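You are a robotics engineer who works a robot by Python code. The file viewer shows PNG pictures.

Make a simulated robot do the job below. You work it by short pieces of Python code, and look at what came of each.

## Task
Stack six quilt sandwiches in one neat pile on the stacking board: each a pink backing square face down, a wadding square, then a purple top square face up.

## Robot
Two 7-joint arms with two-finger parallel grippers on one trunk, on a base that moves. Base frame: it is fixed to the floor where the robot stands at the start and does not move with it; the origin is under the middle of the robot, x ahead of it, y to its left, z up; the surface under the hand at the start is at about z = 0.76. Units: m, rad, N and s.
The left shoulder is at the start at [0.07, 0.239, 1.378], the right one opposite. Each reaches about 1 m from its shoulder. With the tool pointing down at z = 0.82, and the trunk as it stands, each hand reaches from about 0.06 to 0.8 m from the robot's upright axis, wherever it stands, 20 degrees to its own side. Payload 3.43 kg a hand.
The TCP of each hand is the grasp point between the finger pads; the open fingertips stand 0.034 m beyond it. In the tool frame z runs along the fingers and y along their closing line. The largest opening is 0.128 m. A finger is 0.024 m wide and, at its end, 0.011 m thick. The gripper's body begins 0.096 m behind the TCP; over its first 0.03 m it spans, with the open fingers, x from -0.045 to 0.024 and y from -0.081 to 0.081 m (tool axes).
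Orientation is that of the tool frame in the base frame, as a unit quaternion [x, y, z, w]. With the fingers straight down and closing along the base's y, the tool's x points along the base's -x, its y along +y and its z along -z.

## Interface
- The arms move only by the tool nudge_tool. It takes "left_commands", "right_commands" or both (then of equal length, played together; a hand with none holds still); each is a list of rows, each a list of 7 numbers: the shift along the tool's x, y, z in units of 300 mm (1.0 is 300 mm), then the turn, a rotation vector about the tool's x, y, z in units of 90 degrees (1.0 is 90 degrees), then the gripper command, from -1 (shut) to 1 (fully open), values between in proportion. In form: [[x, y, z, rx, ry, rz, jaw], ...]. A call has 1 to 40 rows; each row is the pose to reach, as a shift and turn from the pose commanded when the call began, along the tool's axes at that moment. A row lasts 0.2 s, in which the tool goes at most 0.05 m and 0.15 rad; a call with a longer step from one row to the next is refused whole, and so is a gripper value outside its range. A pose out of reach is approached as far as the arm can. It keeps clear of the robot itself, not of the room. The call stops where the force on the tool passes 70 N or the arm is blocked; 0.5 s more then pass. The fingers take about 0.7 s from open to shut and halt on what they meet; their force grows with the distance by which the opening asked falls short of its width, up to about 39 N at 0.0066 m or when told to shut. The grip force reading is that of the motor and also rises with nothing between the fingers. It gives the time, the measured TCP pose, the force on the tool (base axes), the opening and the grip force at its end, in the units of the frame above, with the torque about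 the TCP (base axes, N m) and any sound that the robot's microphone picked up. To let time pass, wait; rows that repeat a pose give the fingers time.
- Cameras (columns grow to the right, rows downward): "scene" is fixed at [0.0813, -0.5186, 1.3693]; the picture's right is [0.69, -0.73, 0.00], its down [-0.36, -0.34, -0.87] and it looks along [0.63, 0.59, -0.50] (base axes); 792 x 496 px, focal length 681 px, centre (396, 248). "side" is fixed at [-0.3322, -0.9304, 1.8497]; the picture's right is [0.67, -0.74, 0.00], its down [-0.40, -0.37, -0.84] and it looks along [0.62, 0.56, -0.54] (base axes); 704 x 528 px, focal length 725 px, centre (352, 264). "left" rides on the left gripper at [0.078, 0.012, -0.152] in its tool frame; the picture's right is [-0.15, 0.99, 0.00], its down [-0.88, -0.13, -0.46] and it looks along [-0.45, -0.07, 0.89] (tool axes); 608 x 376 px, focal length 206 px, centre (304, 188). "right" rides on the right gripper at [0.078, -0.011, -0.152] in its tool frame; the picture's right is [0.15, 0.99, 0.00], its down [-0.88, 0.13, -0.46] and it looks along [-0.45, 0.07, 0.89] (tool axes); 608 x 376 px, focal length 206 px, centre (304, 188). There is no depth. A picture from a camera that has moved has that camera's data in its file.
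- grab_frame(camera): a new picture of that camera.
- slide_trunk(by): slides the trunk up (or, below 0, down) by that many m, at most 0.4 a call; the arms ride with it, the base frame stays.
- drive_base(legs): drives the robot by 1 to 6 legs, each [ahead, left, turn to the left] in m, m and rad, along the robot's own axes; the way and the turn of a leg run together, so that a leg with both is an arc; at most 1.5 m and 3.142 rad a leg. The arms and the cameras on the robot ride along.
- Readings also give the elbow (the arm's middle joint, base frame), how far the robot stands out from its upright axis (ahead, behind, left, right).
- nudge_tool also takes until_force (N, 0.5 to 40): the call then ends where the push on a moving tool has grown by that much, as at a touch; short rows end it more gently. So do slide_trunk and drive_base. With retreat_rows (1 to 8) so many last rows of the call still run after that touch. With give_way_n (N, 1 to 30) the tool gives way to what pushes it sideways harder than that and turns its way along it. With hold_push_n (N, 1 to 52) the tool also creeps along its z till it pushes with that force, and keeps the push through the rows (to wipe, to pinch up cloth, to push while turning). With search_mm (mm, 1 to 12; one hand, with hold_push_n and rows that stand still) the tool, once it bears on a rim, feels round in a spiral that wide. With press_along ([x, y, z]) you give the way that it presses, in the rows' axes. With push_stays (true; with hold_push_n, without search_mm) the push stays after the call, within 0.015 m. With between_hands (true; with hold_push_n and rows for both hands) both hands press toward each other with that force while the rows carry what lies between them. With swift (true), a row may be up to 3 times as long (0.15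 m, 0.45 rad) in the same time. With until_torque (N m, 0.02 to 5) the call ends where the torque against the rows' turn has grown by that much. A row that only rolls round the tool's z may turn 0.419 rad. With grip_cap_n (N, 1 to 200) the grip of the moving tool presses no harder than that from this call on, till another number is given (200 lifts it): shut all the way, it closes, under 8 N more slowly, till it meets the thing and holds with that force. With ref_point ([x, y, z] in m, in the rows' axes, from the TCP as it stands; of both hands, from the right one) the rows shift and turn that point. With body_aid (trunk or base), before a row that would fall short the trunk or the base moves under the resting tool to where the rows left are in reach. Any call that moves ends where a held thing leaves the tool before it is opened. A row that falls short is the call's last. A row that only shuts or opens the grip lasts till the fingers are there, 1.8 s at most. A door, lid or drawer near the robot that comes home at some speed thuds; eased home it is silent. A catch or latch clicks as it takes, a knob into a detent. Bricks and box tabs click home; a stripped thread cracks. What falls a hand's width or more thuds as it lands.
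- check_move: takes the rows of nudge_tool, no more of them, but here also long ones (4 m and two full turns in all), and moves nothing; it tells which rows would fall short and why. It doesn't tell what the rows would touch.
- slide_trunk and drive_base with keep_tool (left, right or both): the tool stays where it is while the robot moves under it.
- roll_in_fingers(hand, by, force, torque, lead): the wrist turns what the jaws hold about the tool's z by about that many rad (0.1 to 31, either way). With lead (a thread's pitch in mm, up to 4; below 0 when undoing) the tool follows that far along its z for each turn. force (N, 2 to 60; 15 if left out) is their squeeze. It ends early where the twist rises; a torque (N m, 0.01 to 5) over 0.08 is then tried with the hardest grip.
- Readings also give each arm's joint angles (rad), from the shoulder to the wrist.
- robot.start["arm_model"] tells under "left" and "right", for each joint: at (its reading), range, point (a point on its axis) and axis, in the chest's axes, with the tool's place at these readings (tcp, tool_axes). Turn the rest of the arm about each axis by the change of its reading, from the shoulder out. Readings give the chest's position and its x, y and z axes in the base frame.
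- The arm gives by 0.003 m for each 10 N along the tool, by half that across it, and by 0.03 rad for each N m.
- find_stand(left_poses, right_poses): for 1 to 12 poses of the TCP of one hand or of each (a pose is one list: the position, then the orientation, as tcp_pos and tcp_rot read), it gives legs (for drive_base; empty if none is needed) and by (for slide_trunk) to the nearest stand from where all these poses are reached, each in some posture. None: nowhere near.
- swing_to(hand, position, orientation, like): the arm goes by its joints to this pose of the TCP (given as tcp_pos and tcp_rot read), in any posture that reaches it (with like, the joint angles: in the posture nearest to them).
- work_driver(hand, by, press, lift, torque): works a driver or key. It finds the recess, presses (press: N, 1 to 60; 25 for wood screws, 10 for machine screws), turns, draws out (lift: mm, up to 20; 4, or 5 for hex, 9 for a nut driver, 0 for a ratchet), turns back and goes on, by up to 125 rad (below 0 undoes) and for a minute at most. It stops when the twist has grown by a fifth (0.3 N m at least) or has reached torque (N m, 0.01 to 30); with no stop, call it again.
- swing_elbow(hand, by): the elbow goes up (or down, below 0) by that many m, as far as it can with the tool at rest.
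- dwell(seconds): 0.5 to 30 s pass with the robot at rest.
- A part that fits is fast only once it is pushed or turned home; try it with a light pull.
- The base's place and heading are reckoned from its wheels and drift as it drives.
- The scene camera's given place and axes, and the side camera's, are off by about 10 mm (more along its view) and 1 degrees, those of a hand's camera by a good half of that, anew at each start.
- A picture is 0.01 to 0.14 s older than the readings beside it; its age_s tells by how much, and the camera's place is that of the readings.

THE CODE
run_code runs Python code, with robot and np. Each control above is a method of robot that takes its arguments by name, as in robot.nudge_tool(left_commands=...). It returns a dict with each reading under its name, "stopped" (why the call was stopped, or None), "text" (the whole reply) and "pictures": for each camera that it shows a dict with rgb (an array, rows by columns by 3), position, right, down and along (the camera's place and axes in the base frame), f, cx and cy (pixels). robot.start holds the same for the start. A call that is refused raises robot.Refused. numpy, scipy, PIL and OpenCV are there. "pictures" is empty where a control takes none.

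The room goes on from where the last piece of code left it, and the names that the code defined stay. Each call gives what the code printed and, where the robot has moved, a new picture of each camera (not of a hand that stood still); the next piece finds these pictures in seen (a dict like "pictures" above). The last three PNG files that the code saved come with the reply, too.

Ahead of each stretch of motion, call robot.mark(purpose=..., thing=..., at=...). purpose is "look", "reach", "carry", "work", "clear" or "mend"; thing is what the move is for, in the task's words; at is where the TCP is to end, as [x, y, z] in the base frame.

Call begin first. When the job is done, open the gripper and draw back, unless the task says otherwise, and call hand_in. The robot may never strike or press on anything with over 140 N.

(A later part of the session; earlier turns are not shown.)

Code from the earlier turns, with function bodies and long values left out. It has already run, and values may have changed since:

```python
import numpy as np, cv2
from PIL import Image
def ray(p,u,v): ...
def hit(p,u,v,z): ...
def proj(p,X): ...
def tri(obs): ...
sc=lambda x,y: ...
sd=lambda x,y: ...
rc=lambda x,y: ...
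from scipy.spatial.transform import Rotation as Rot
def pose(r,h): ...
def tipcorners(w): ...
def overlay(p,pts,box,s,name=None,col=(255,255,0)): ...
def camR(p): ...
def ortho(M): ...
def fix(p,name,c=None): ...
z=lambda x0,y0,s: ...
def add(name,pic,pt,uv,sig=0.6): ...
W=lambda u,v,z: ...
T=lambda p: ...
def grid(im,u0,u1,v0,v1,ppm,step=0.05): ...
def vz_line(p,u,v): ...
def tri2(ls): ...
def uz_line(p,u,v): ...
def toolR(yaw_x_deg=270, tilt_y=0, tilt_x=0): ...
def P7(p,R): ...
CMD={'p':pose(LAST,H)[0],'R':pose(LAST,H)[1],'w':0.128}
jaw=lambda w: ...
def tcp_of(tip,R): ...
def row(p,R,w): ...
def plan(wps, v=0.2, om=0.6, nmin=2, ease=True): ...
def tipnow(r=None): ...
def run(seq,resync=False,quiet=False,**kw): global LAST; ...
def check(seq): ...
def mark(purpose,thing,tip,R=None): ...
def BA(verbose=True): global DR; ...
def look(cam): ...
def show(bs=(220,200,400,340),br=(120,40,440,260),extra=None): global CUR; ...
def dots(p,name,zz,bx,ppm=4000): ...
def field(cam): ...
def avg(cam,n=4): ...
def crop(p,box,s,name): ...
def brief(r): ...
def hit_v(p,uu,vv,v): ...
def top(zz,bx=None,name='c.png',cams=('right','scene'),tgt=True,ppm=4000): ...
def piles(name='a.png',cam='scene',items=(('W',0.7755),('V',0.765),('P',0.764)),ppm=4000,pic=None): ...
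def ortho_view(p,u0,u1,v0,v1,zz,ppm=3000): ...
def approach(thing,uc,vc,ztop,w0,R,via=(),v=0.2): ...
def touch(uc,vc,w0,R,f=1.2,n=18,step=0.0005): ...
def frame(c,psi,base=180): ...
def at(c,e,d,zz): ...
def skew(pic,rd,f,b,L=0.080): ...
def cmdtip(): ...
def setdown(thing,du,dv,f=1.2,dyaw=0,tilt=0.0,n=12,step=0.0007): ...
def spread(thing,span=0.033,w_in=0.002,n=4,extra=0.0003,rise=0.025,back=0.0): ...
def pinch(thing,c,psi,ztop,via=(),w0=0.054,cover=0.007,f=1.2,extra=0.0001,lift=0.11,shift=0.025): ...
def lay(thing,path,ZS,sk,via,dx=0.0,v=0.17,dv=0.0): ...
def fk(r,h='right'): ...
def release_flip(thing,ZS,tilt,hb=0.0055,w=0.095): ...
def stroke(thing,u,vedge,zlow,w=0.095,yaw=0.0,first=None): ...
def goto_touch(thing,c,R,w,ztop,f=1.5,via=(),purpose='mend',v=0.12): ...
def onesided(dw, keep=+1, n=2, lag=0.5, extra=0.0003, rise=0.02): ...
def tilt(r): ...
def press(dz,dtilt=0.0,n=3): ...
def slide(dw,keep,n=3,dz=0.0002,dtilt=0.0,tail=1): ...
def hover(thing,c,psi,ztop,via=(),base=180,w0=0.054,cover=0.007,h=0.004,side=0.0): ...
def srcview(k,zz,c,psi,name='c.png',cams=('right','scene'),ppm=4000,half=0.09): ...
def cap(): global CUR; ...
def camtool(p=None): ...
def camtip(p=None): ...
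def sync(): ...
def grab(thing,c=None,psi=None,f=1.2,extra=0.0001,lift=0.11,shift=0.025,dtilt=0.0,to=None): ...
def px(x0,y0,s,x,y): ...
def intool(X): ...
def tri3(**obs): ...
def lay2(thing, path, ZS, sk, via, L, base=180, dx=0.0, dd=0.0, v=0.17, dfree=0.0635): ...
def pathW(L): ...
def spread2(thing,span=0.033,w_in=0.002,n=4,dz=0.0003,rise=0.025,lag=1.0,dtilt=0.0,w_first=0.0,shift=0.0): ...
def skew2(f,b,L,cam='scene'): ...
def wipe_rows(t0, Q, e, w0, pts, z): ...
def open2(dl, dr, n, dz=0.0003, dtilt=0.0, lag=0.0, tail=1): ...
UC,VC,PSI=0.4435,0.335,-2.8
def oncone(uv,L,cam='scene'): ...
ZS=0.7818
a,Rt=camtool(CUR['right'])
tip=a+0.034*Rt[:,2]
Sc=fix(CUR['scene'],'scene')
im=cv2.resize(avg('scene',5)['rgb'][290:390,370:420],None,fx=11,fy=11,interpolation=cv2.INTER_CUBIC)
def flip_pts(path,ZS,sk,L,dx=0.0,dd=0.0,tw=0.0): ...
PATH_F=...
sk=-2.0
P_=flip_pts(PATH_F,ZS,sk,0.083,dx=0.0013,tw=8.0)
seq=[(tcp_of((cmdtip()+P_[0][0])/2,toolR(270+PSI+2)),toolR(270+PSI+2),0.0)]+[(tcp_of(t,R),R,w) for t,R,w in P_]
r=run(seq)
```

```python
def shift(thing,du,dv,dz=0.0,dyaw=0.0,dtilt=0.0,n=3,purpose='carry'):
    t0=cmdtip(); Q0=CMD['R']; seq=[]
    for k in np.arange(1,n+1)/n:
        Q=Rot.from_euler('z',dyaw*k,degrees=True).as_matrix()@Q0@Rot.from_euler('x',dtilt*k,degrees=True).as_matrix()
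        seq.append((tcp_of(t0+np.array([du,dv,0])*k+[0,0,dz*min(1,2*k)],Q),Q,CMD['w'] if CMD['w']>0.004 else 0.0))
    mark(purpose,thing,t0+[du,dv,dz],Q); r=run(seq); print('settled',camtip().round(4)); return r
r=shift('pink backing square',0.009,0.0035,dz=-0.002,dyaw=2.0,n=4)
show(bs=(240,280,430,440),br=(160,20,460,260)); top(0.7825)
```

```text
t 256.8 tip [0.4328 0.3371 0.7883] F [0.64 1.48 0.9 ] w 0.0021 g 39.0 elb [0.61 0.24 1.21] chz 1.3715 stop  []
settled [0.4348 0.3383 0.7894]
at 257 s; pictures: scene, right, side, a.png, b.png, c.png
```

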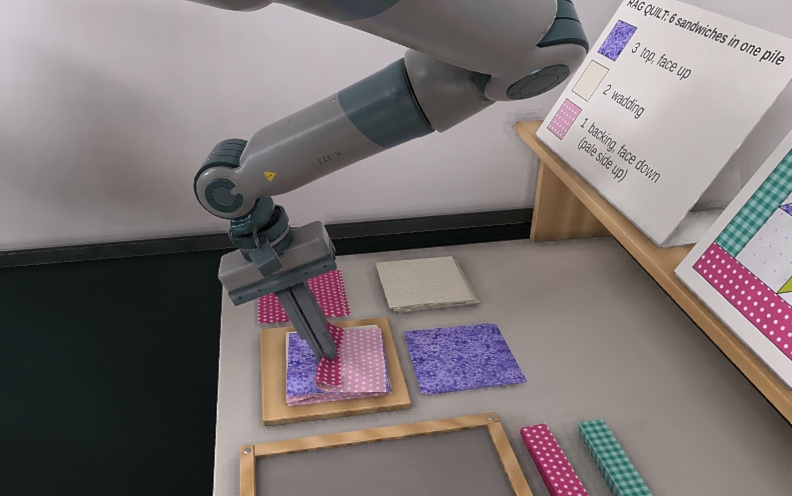

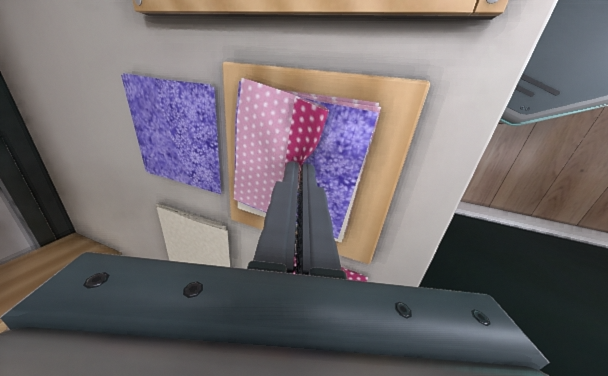

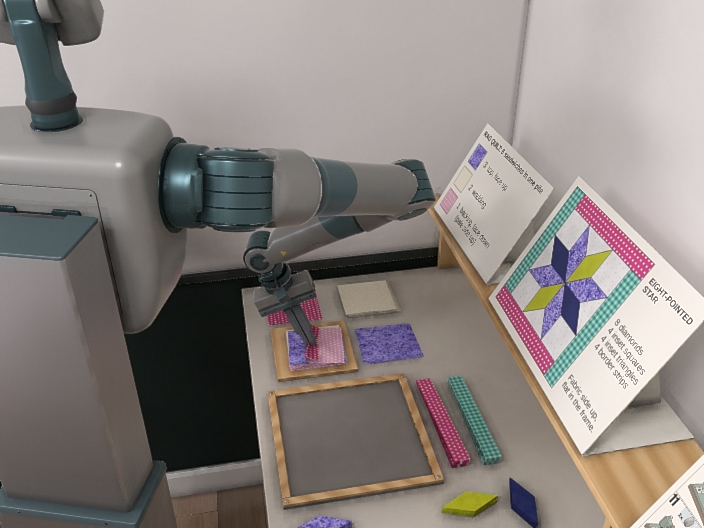

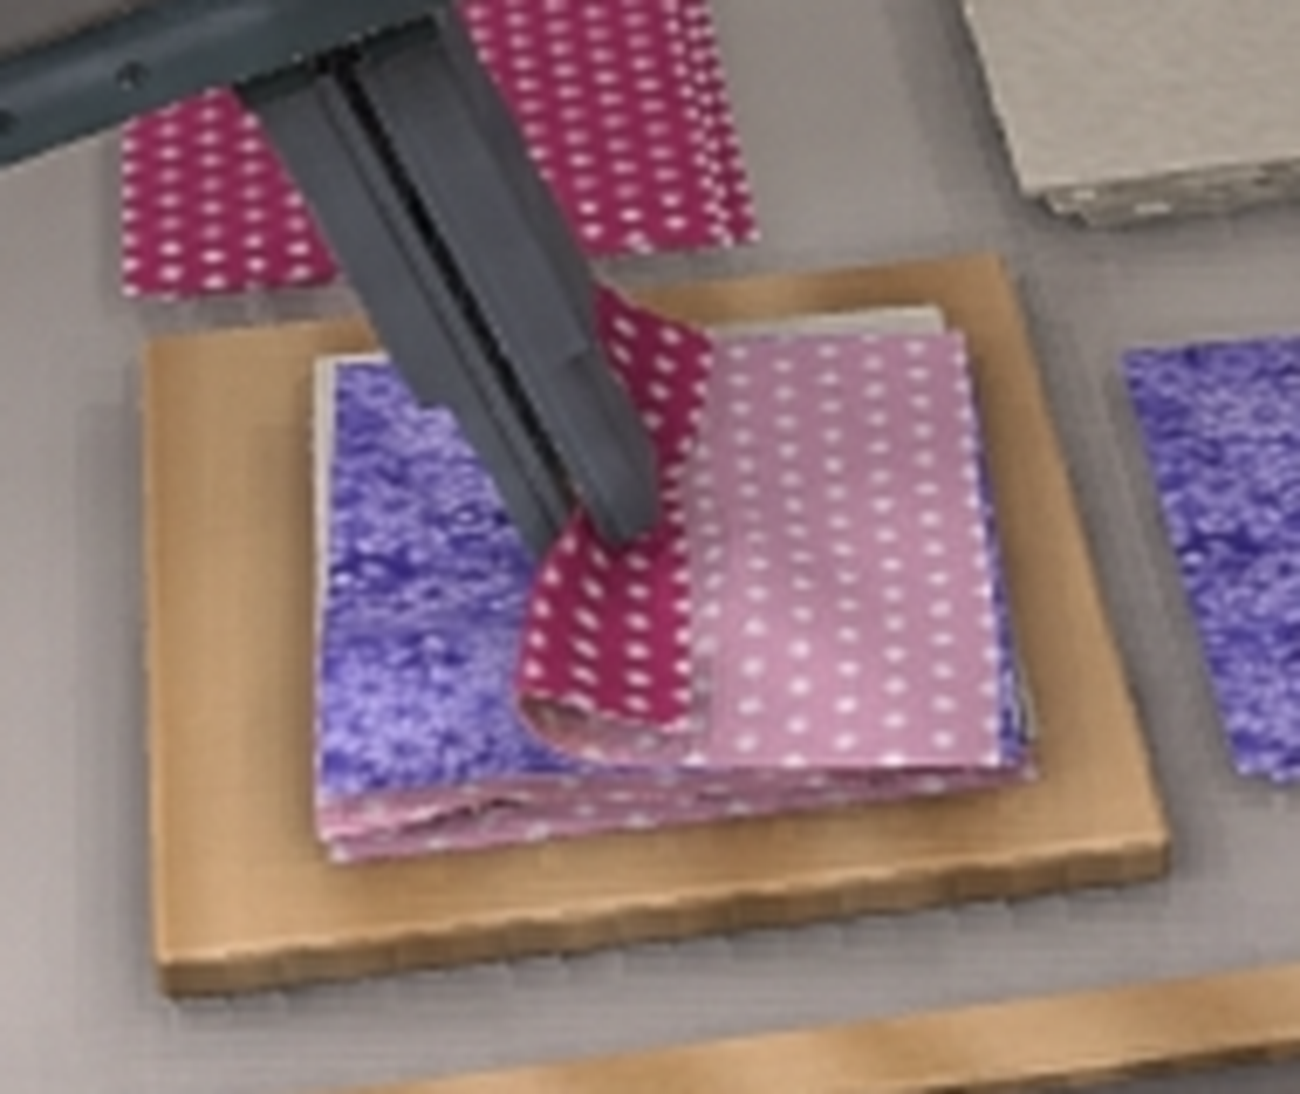

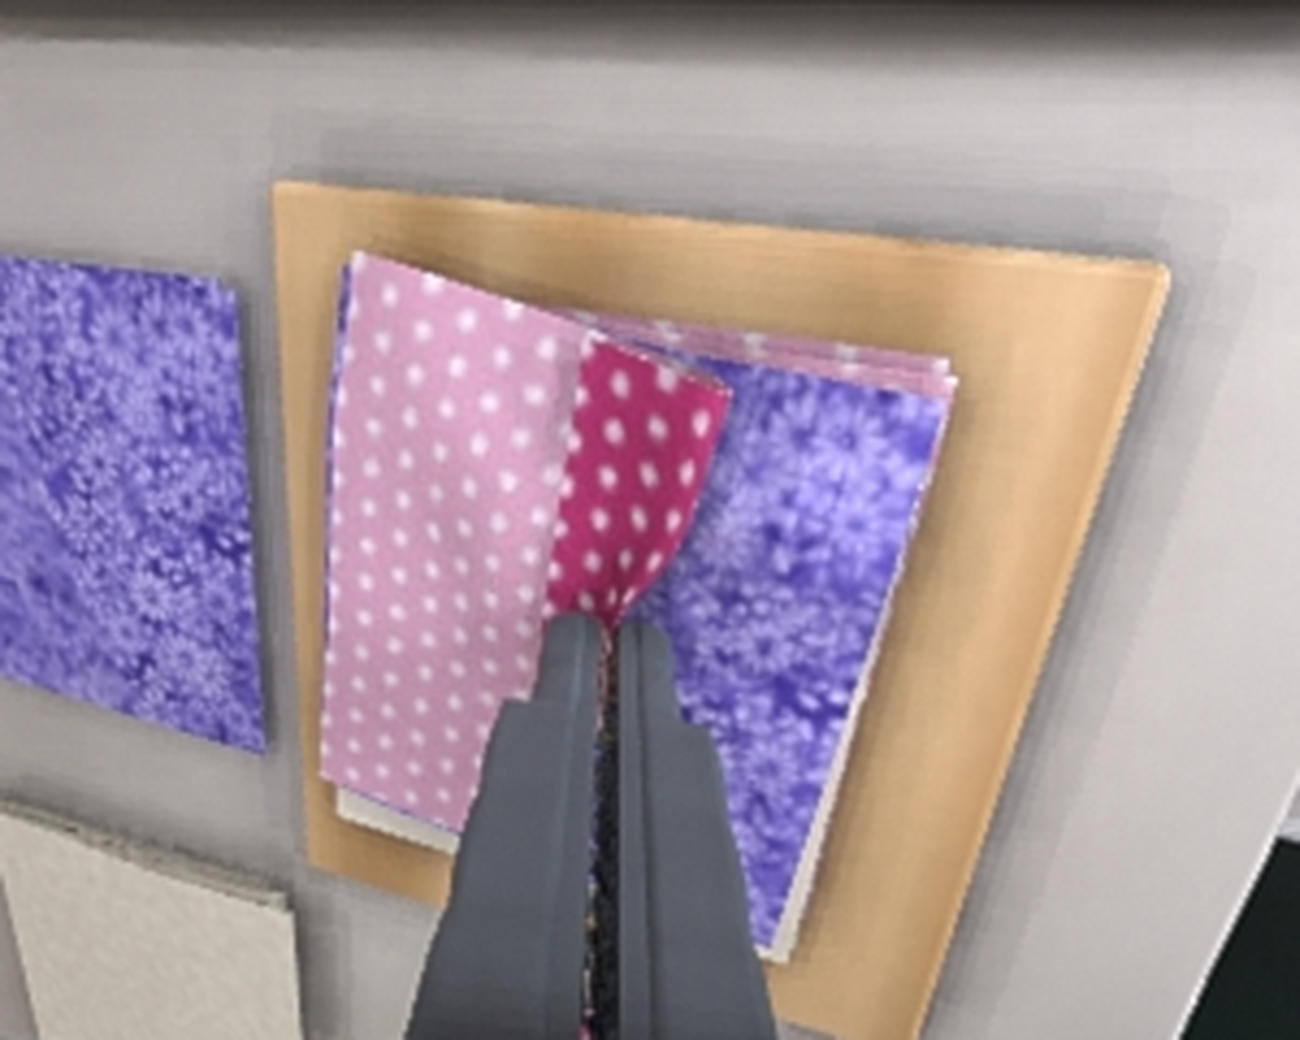

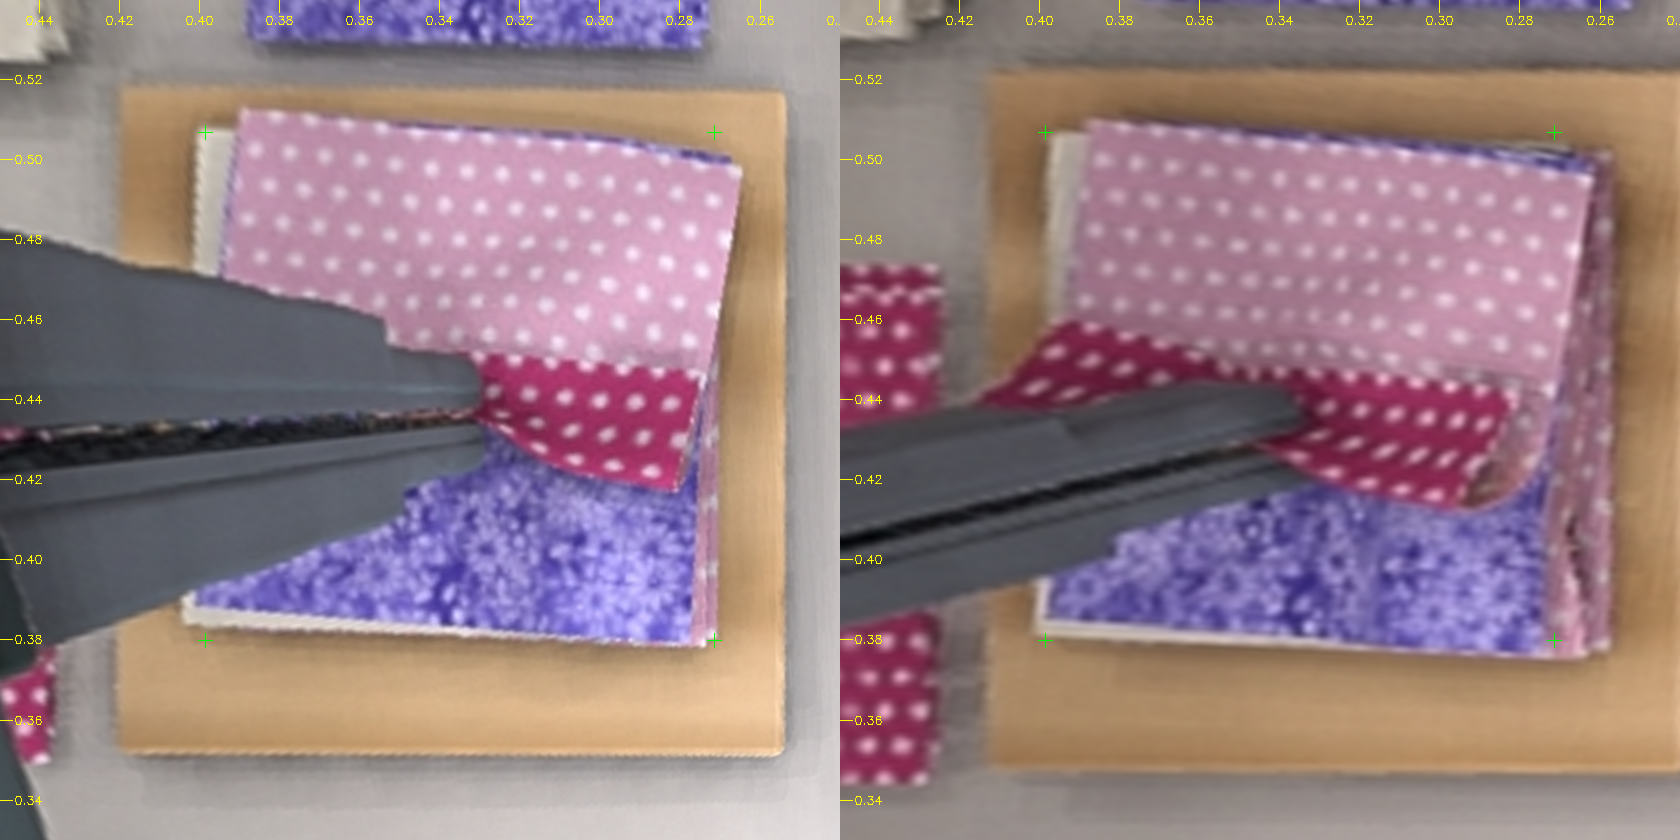

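```python
t0=cmdtip(); Q=CMD['R']
run([(tcp_of(t0+[0.0005*k,-0.003*k,0],Q),Q,0.0) for k in(0.6,1.0)],quiet=True)
r=release_flip('pink backing square',ZS,20); print(camtip(),tilt(r))
show(bs=(240,280,430,440),br=(160,20,460,260)); top(0.7825)
```

```text
t 259.8 tip [0.4297 0.3358 0.7878] F [0.04 0.78 0.5 ] w 0.0948 g 0.0 elb [0.66 0.17 1.24] chz 1.3715 stop  []
[0.43135999 0.33503707 0.78779303] (np.float64(0.1), np.float64(-0.05))
at 260 s; pictures: scene, right, side, a.png, b.png, c.png
```

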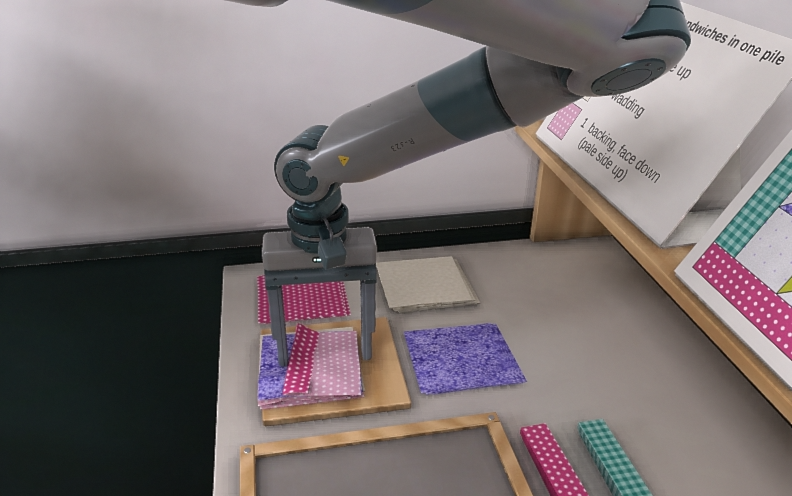

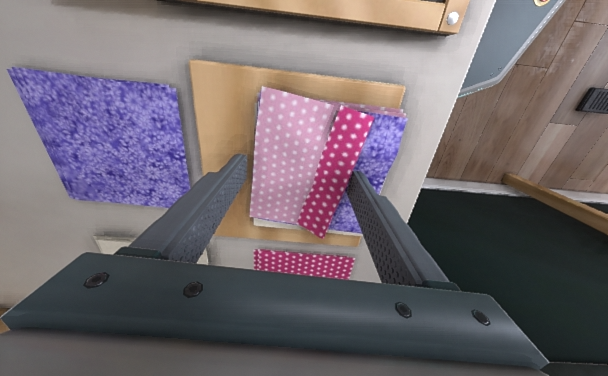

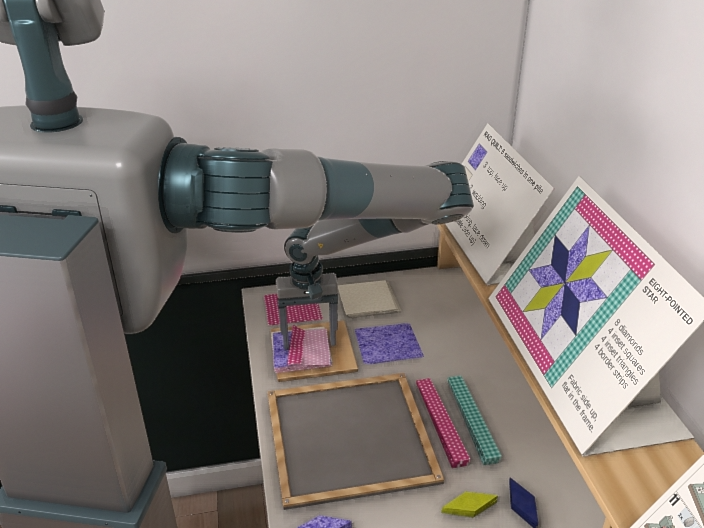

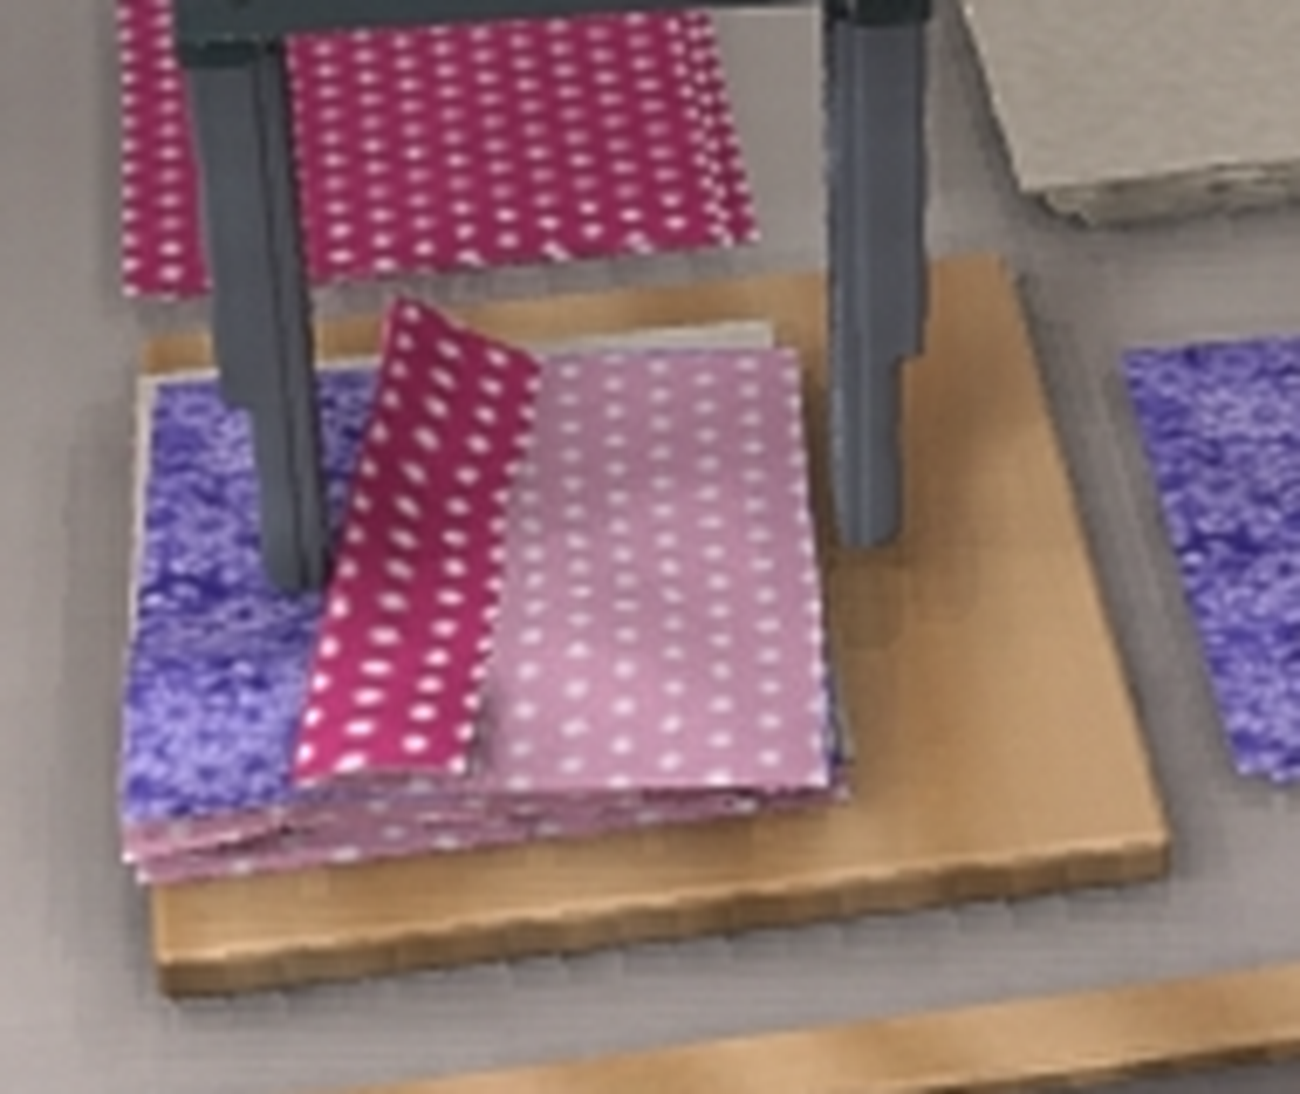

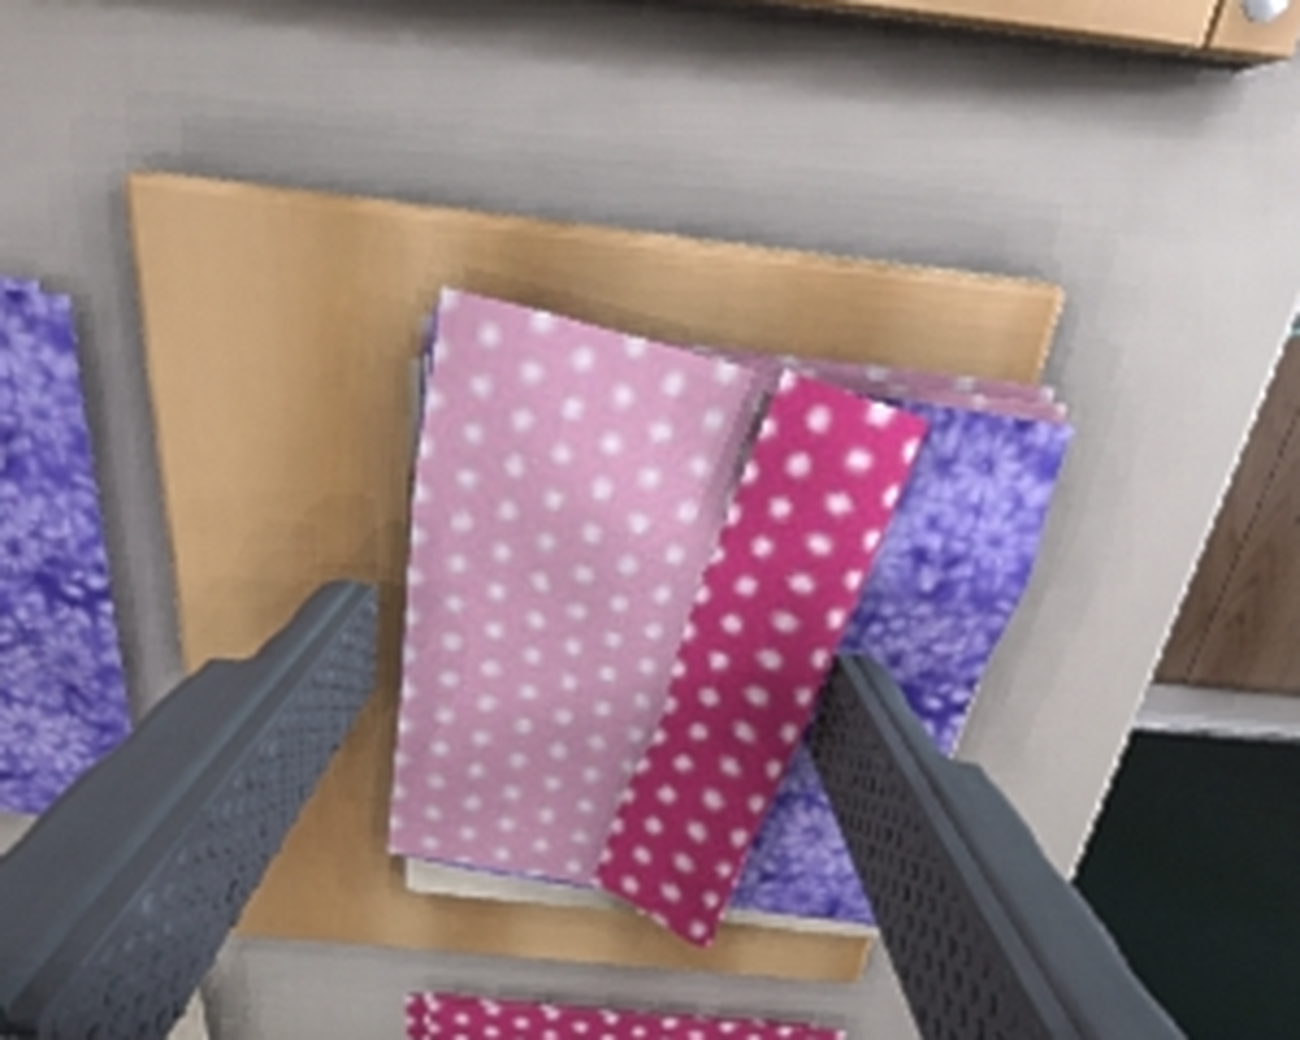

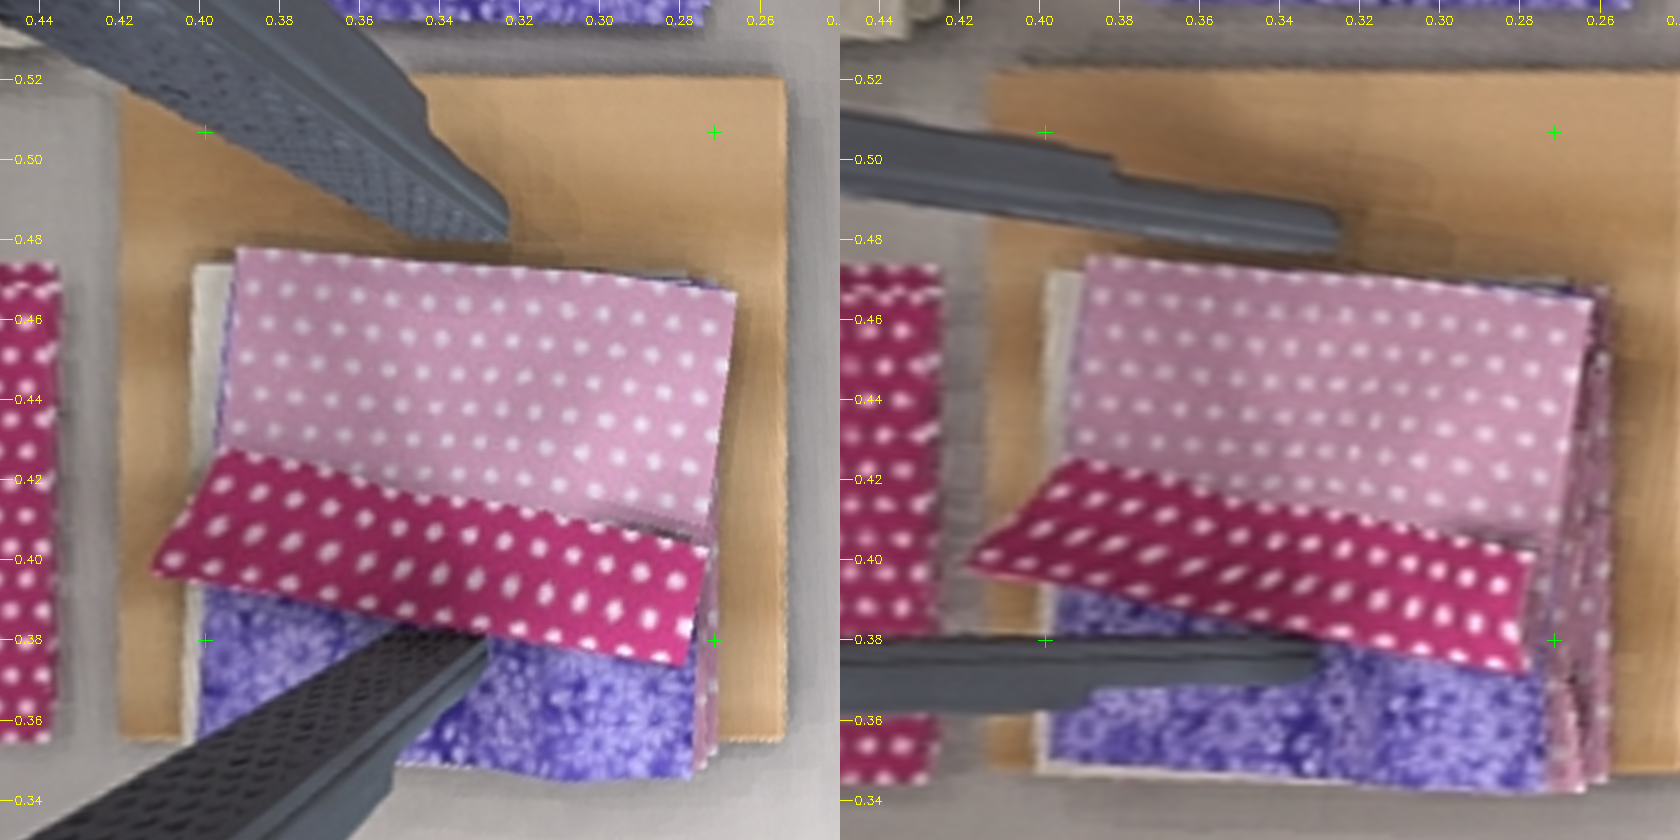

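```python
sync(); t0=cmdtip(); R=toolR(265); w=0.034; Q0=CMD['R']
mark('mend','pink backing square',(0.399,0.336,0.786),R)
seq=plan([(t0+[-0.002,0,0.012],Q0,0.095),((0.414,0.336,0.805),R,0.062),((0.4052,0.336,0.801),R,w)],v=0.1)
run(seq); ct=camtip(); print(ct)
err=np.clip(np.array([0.4052,0.336,0.801])-ct,-0.003,0.003)
r=run([(tcp_of(np.array((u,0.336,z_))+err,R),R,w) for u,z_ in((0.4048,0.796),(0.4035,0.792),(0.4012,0.7885),(0.3992,0.7862))]); print(camtip(),tilt(r))
BX=(0.33,0.54,0.24,0.45)
show(bs=(240,280,430,440),br=(200,60,420,260)); top(0.7825)
```

```text
t 261.1 tip [0.4039 0.3376 0.8001] F [ 0.48 -0.14  0.6 ] w 0.0345 g 0.1 elb [0.66 0.18 1.23] chz 1.3715 stop  []
[0.40592004 0.33754875 0.79963011]
t 262.5 tip [0.3967 0.3344 0.7861] F [-0.48  0.14  0.1 ] w 0.0345 g 0.0 elb [0.65 0.18 1.23] chz 1.3715 stop  []
[0.40006814 0.33467234 0.7865593 ] (np.float64(0.05), np.float64(0.1))
at 263 s; pictures: scene, right, side, a.png, b.png, c.png
```

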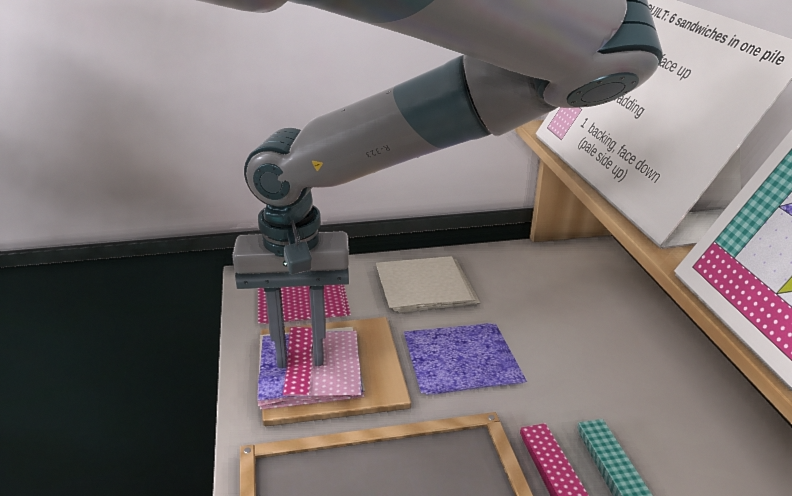

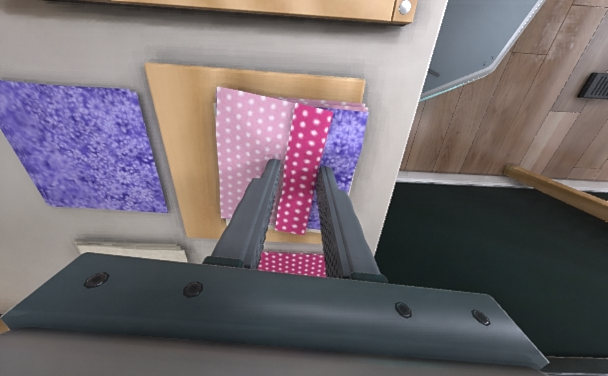

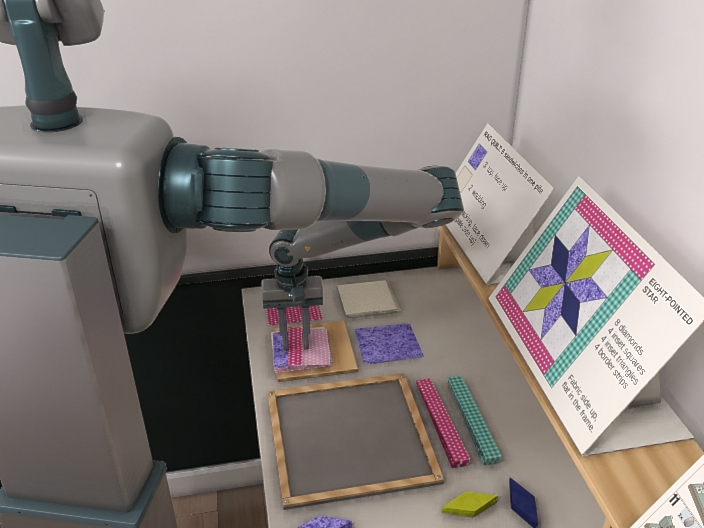

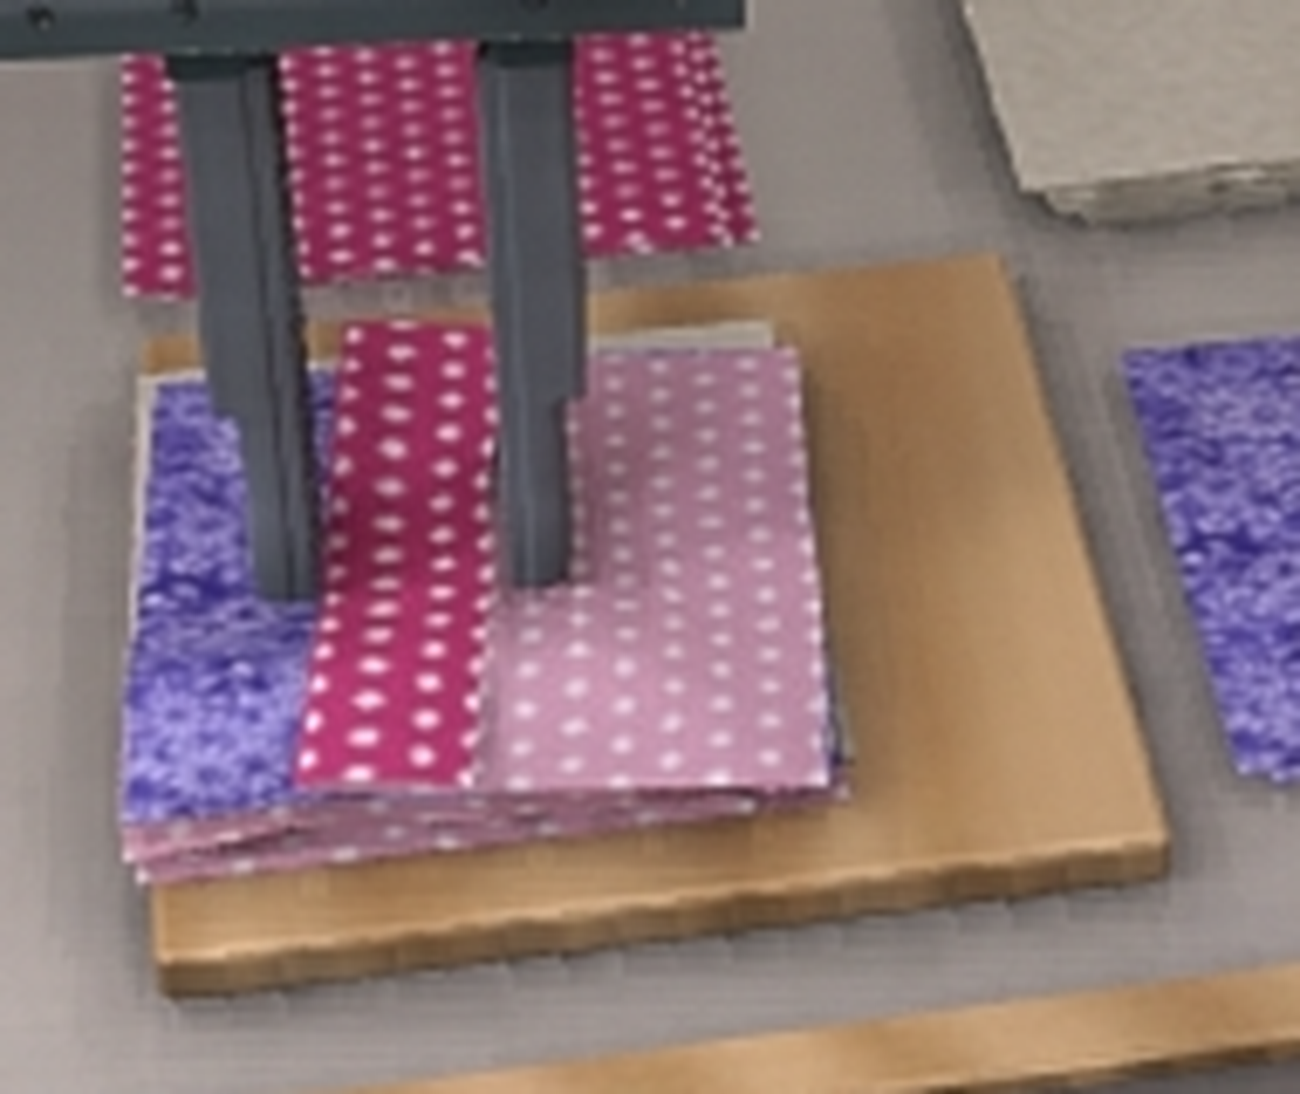

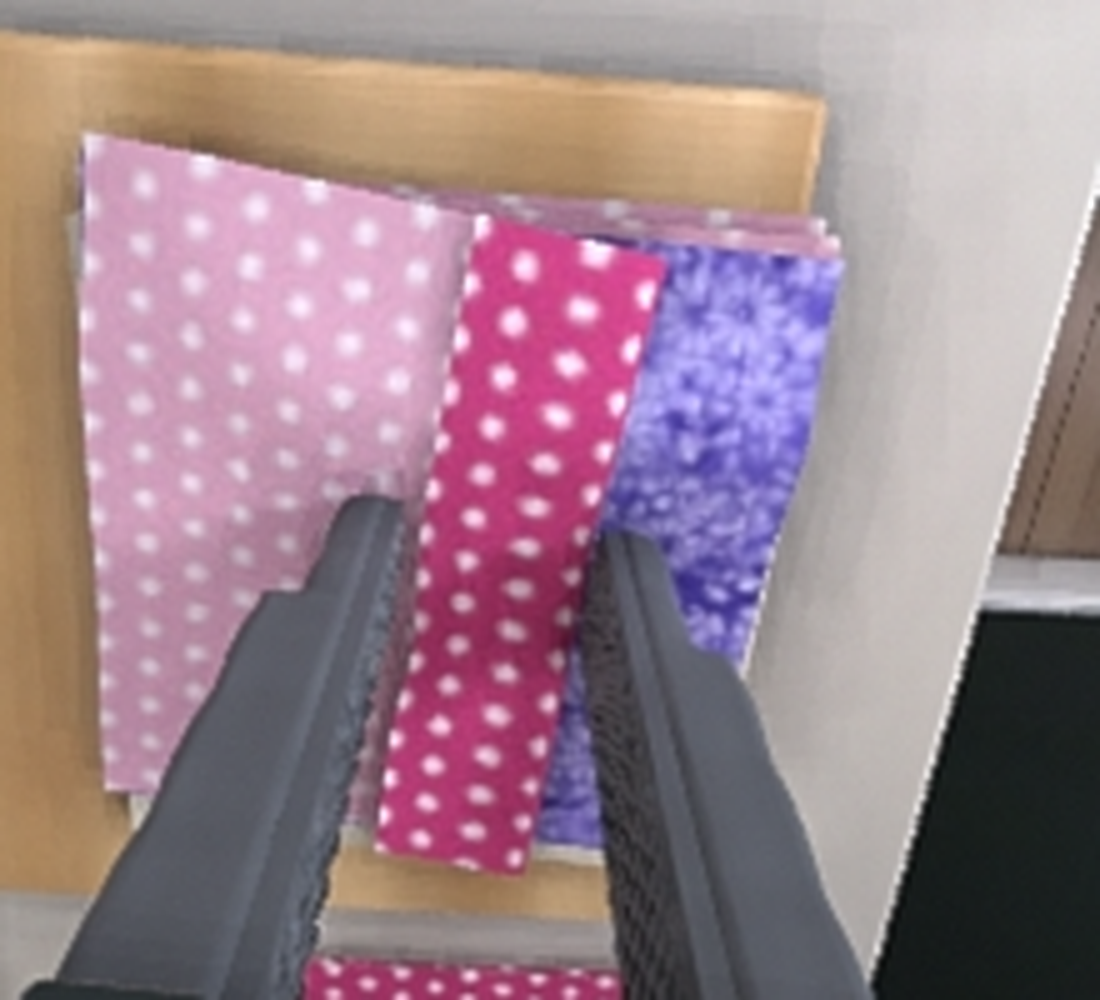

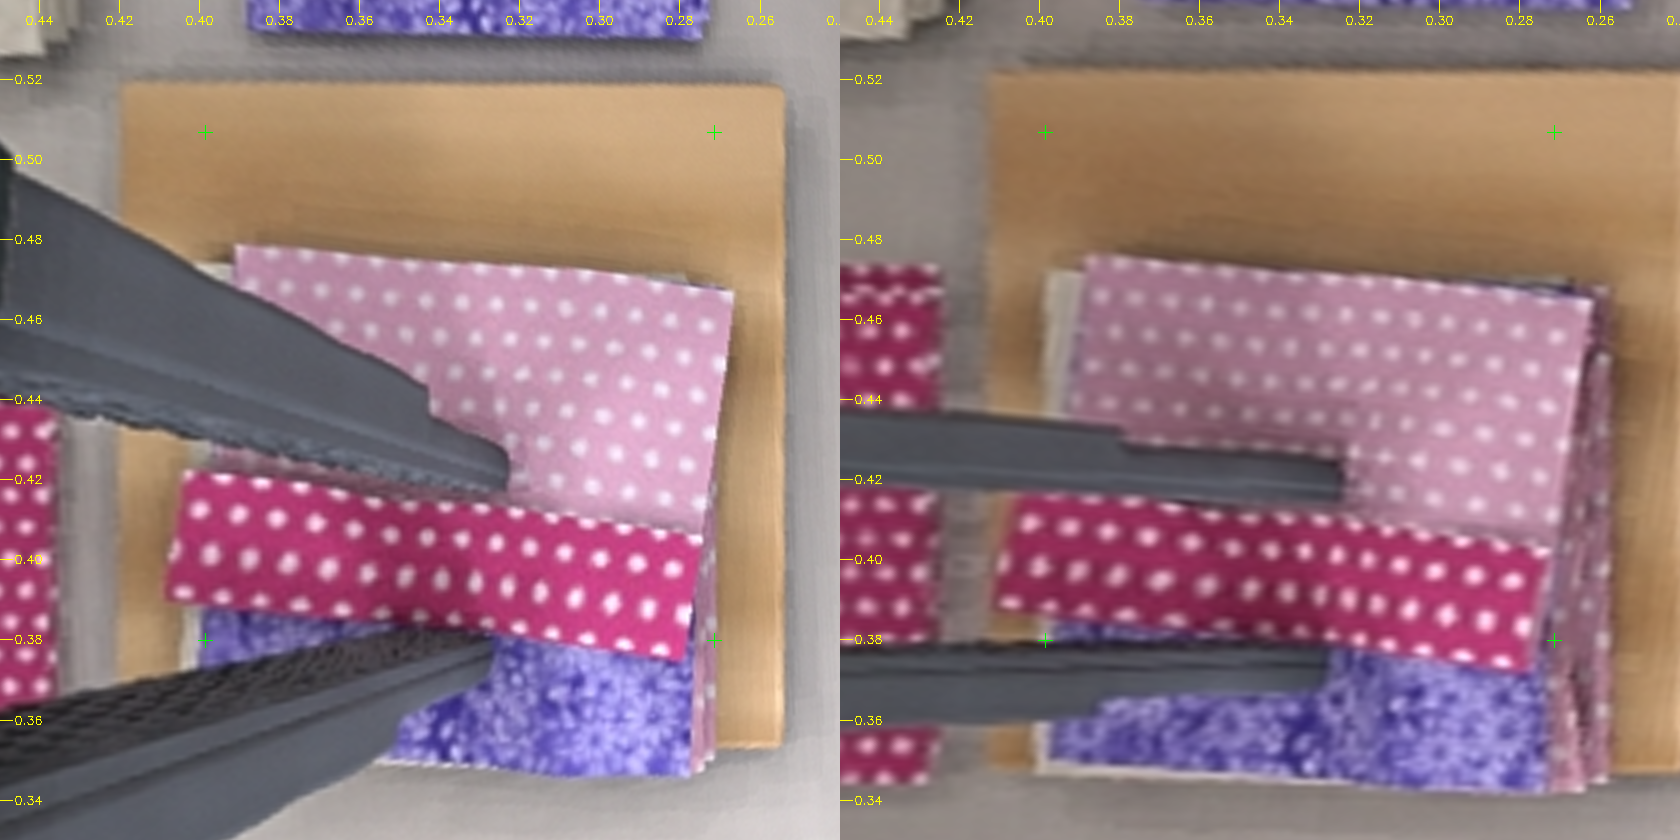

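```python
t0=cmdtip(); Q=CMD['R']
mark('mend','pile of quilt squares',t0+[0.0295,0.008,-0.004])
r=run([(tcp_of(t0+[0,0,-0.0007*i],Q),Q,0.034) for i in range(1,12)],until_force=1.6); print(camtip(),tilt(r))
t0=cmdtip(); Q0=CMD['R']; seq=[]
for k in (0.0,0.08,0.22,0.38,0.54,0.70,0.85,0.95,1.0):
    Q=Rot.from_euler('z',2.8*k,degrees=True).as_matrix()@Q0
    seq.append((tcp_of(t0+np.array([0.0295,0.008,0])*k+[0,0,-0.0004],Q),Q,0.034))
r=run(seq); print(camtip(),tilt(r))
UC,VC,PSI=0.439,0.3425,0.0
show(bs=(240,280,430,440),br=(200,60,420,260)); top(0.7825)
```

```text
t 264.9 tip [0.3981 0.3339 0.7828] F [-0.26 -0.82  1.1 ] w 0.0345 g 0.0 elb [0.65 0.18 1.22] chz 1.3715 stop stopped in row 10 (right hand): the force on the tool changed by as mu []
[0.39861598 0.33410255 0.78430387] (np.float64(0.05), np.float64(0.1))
t 267.1 tip [0.4269 0.3412 0.7808] F [-0.6  0.3  1. ] w 0.0345 g 0.0 elb [0.66 0.17 1.23] chz 1.3715 stop  []
[0.42732399 0.34134795 0.78397503] (np.float64(-0.05), np.float64(-0.1))
at 267 s; pictures: scene, right, side, a.png, b.png, c.png
```

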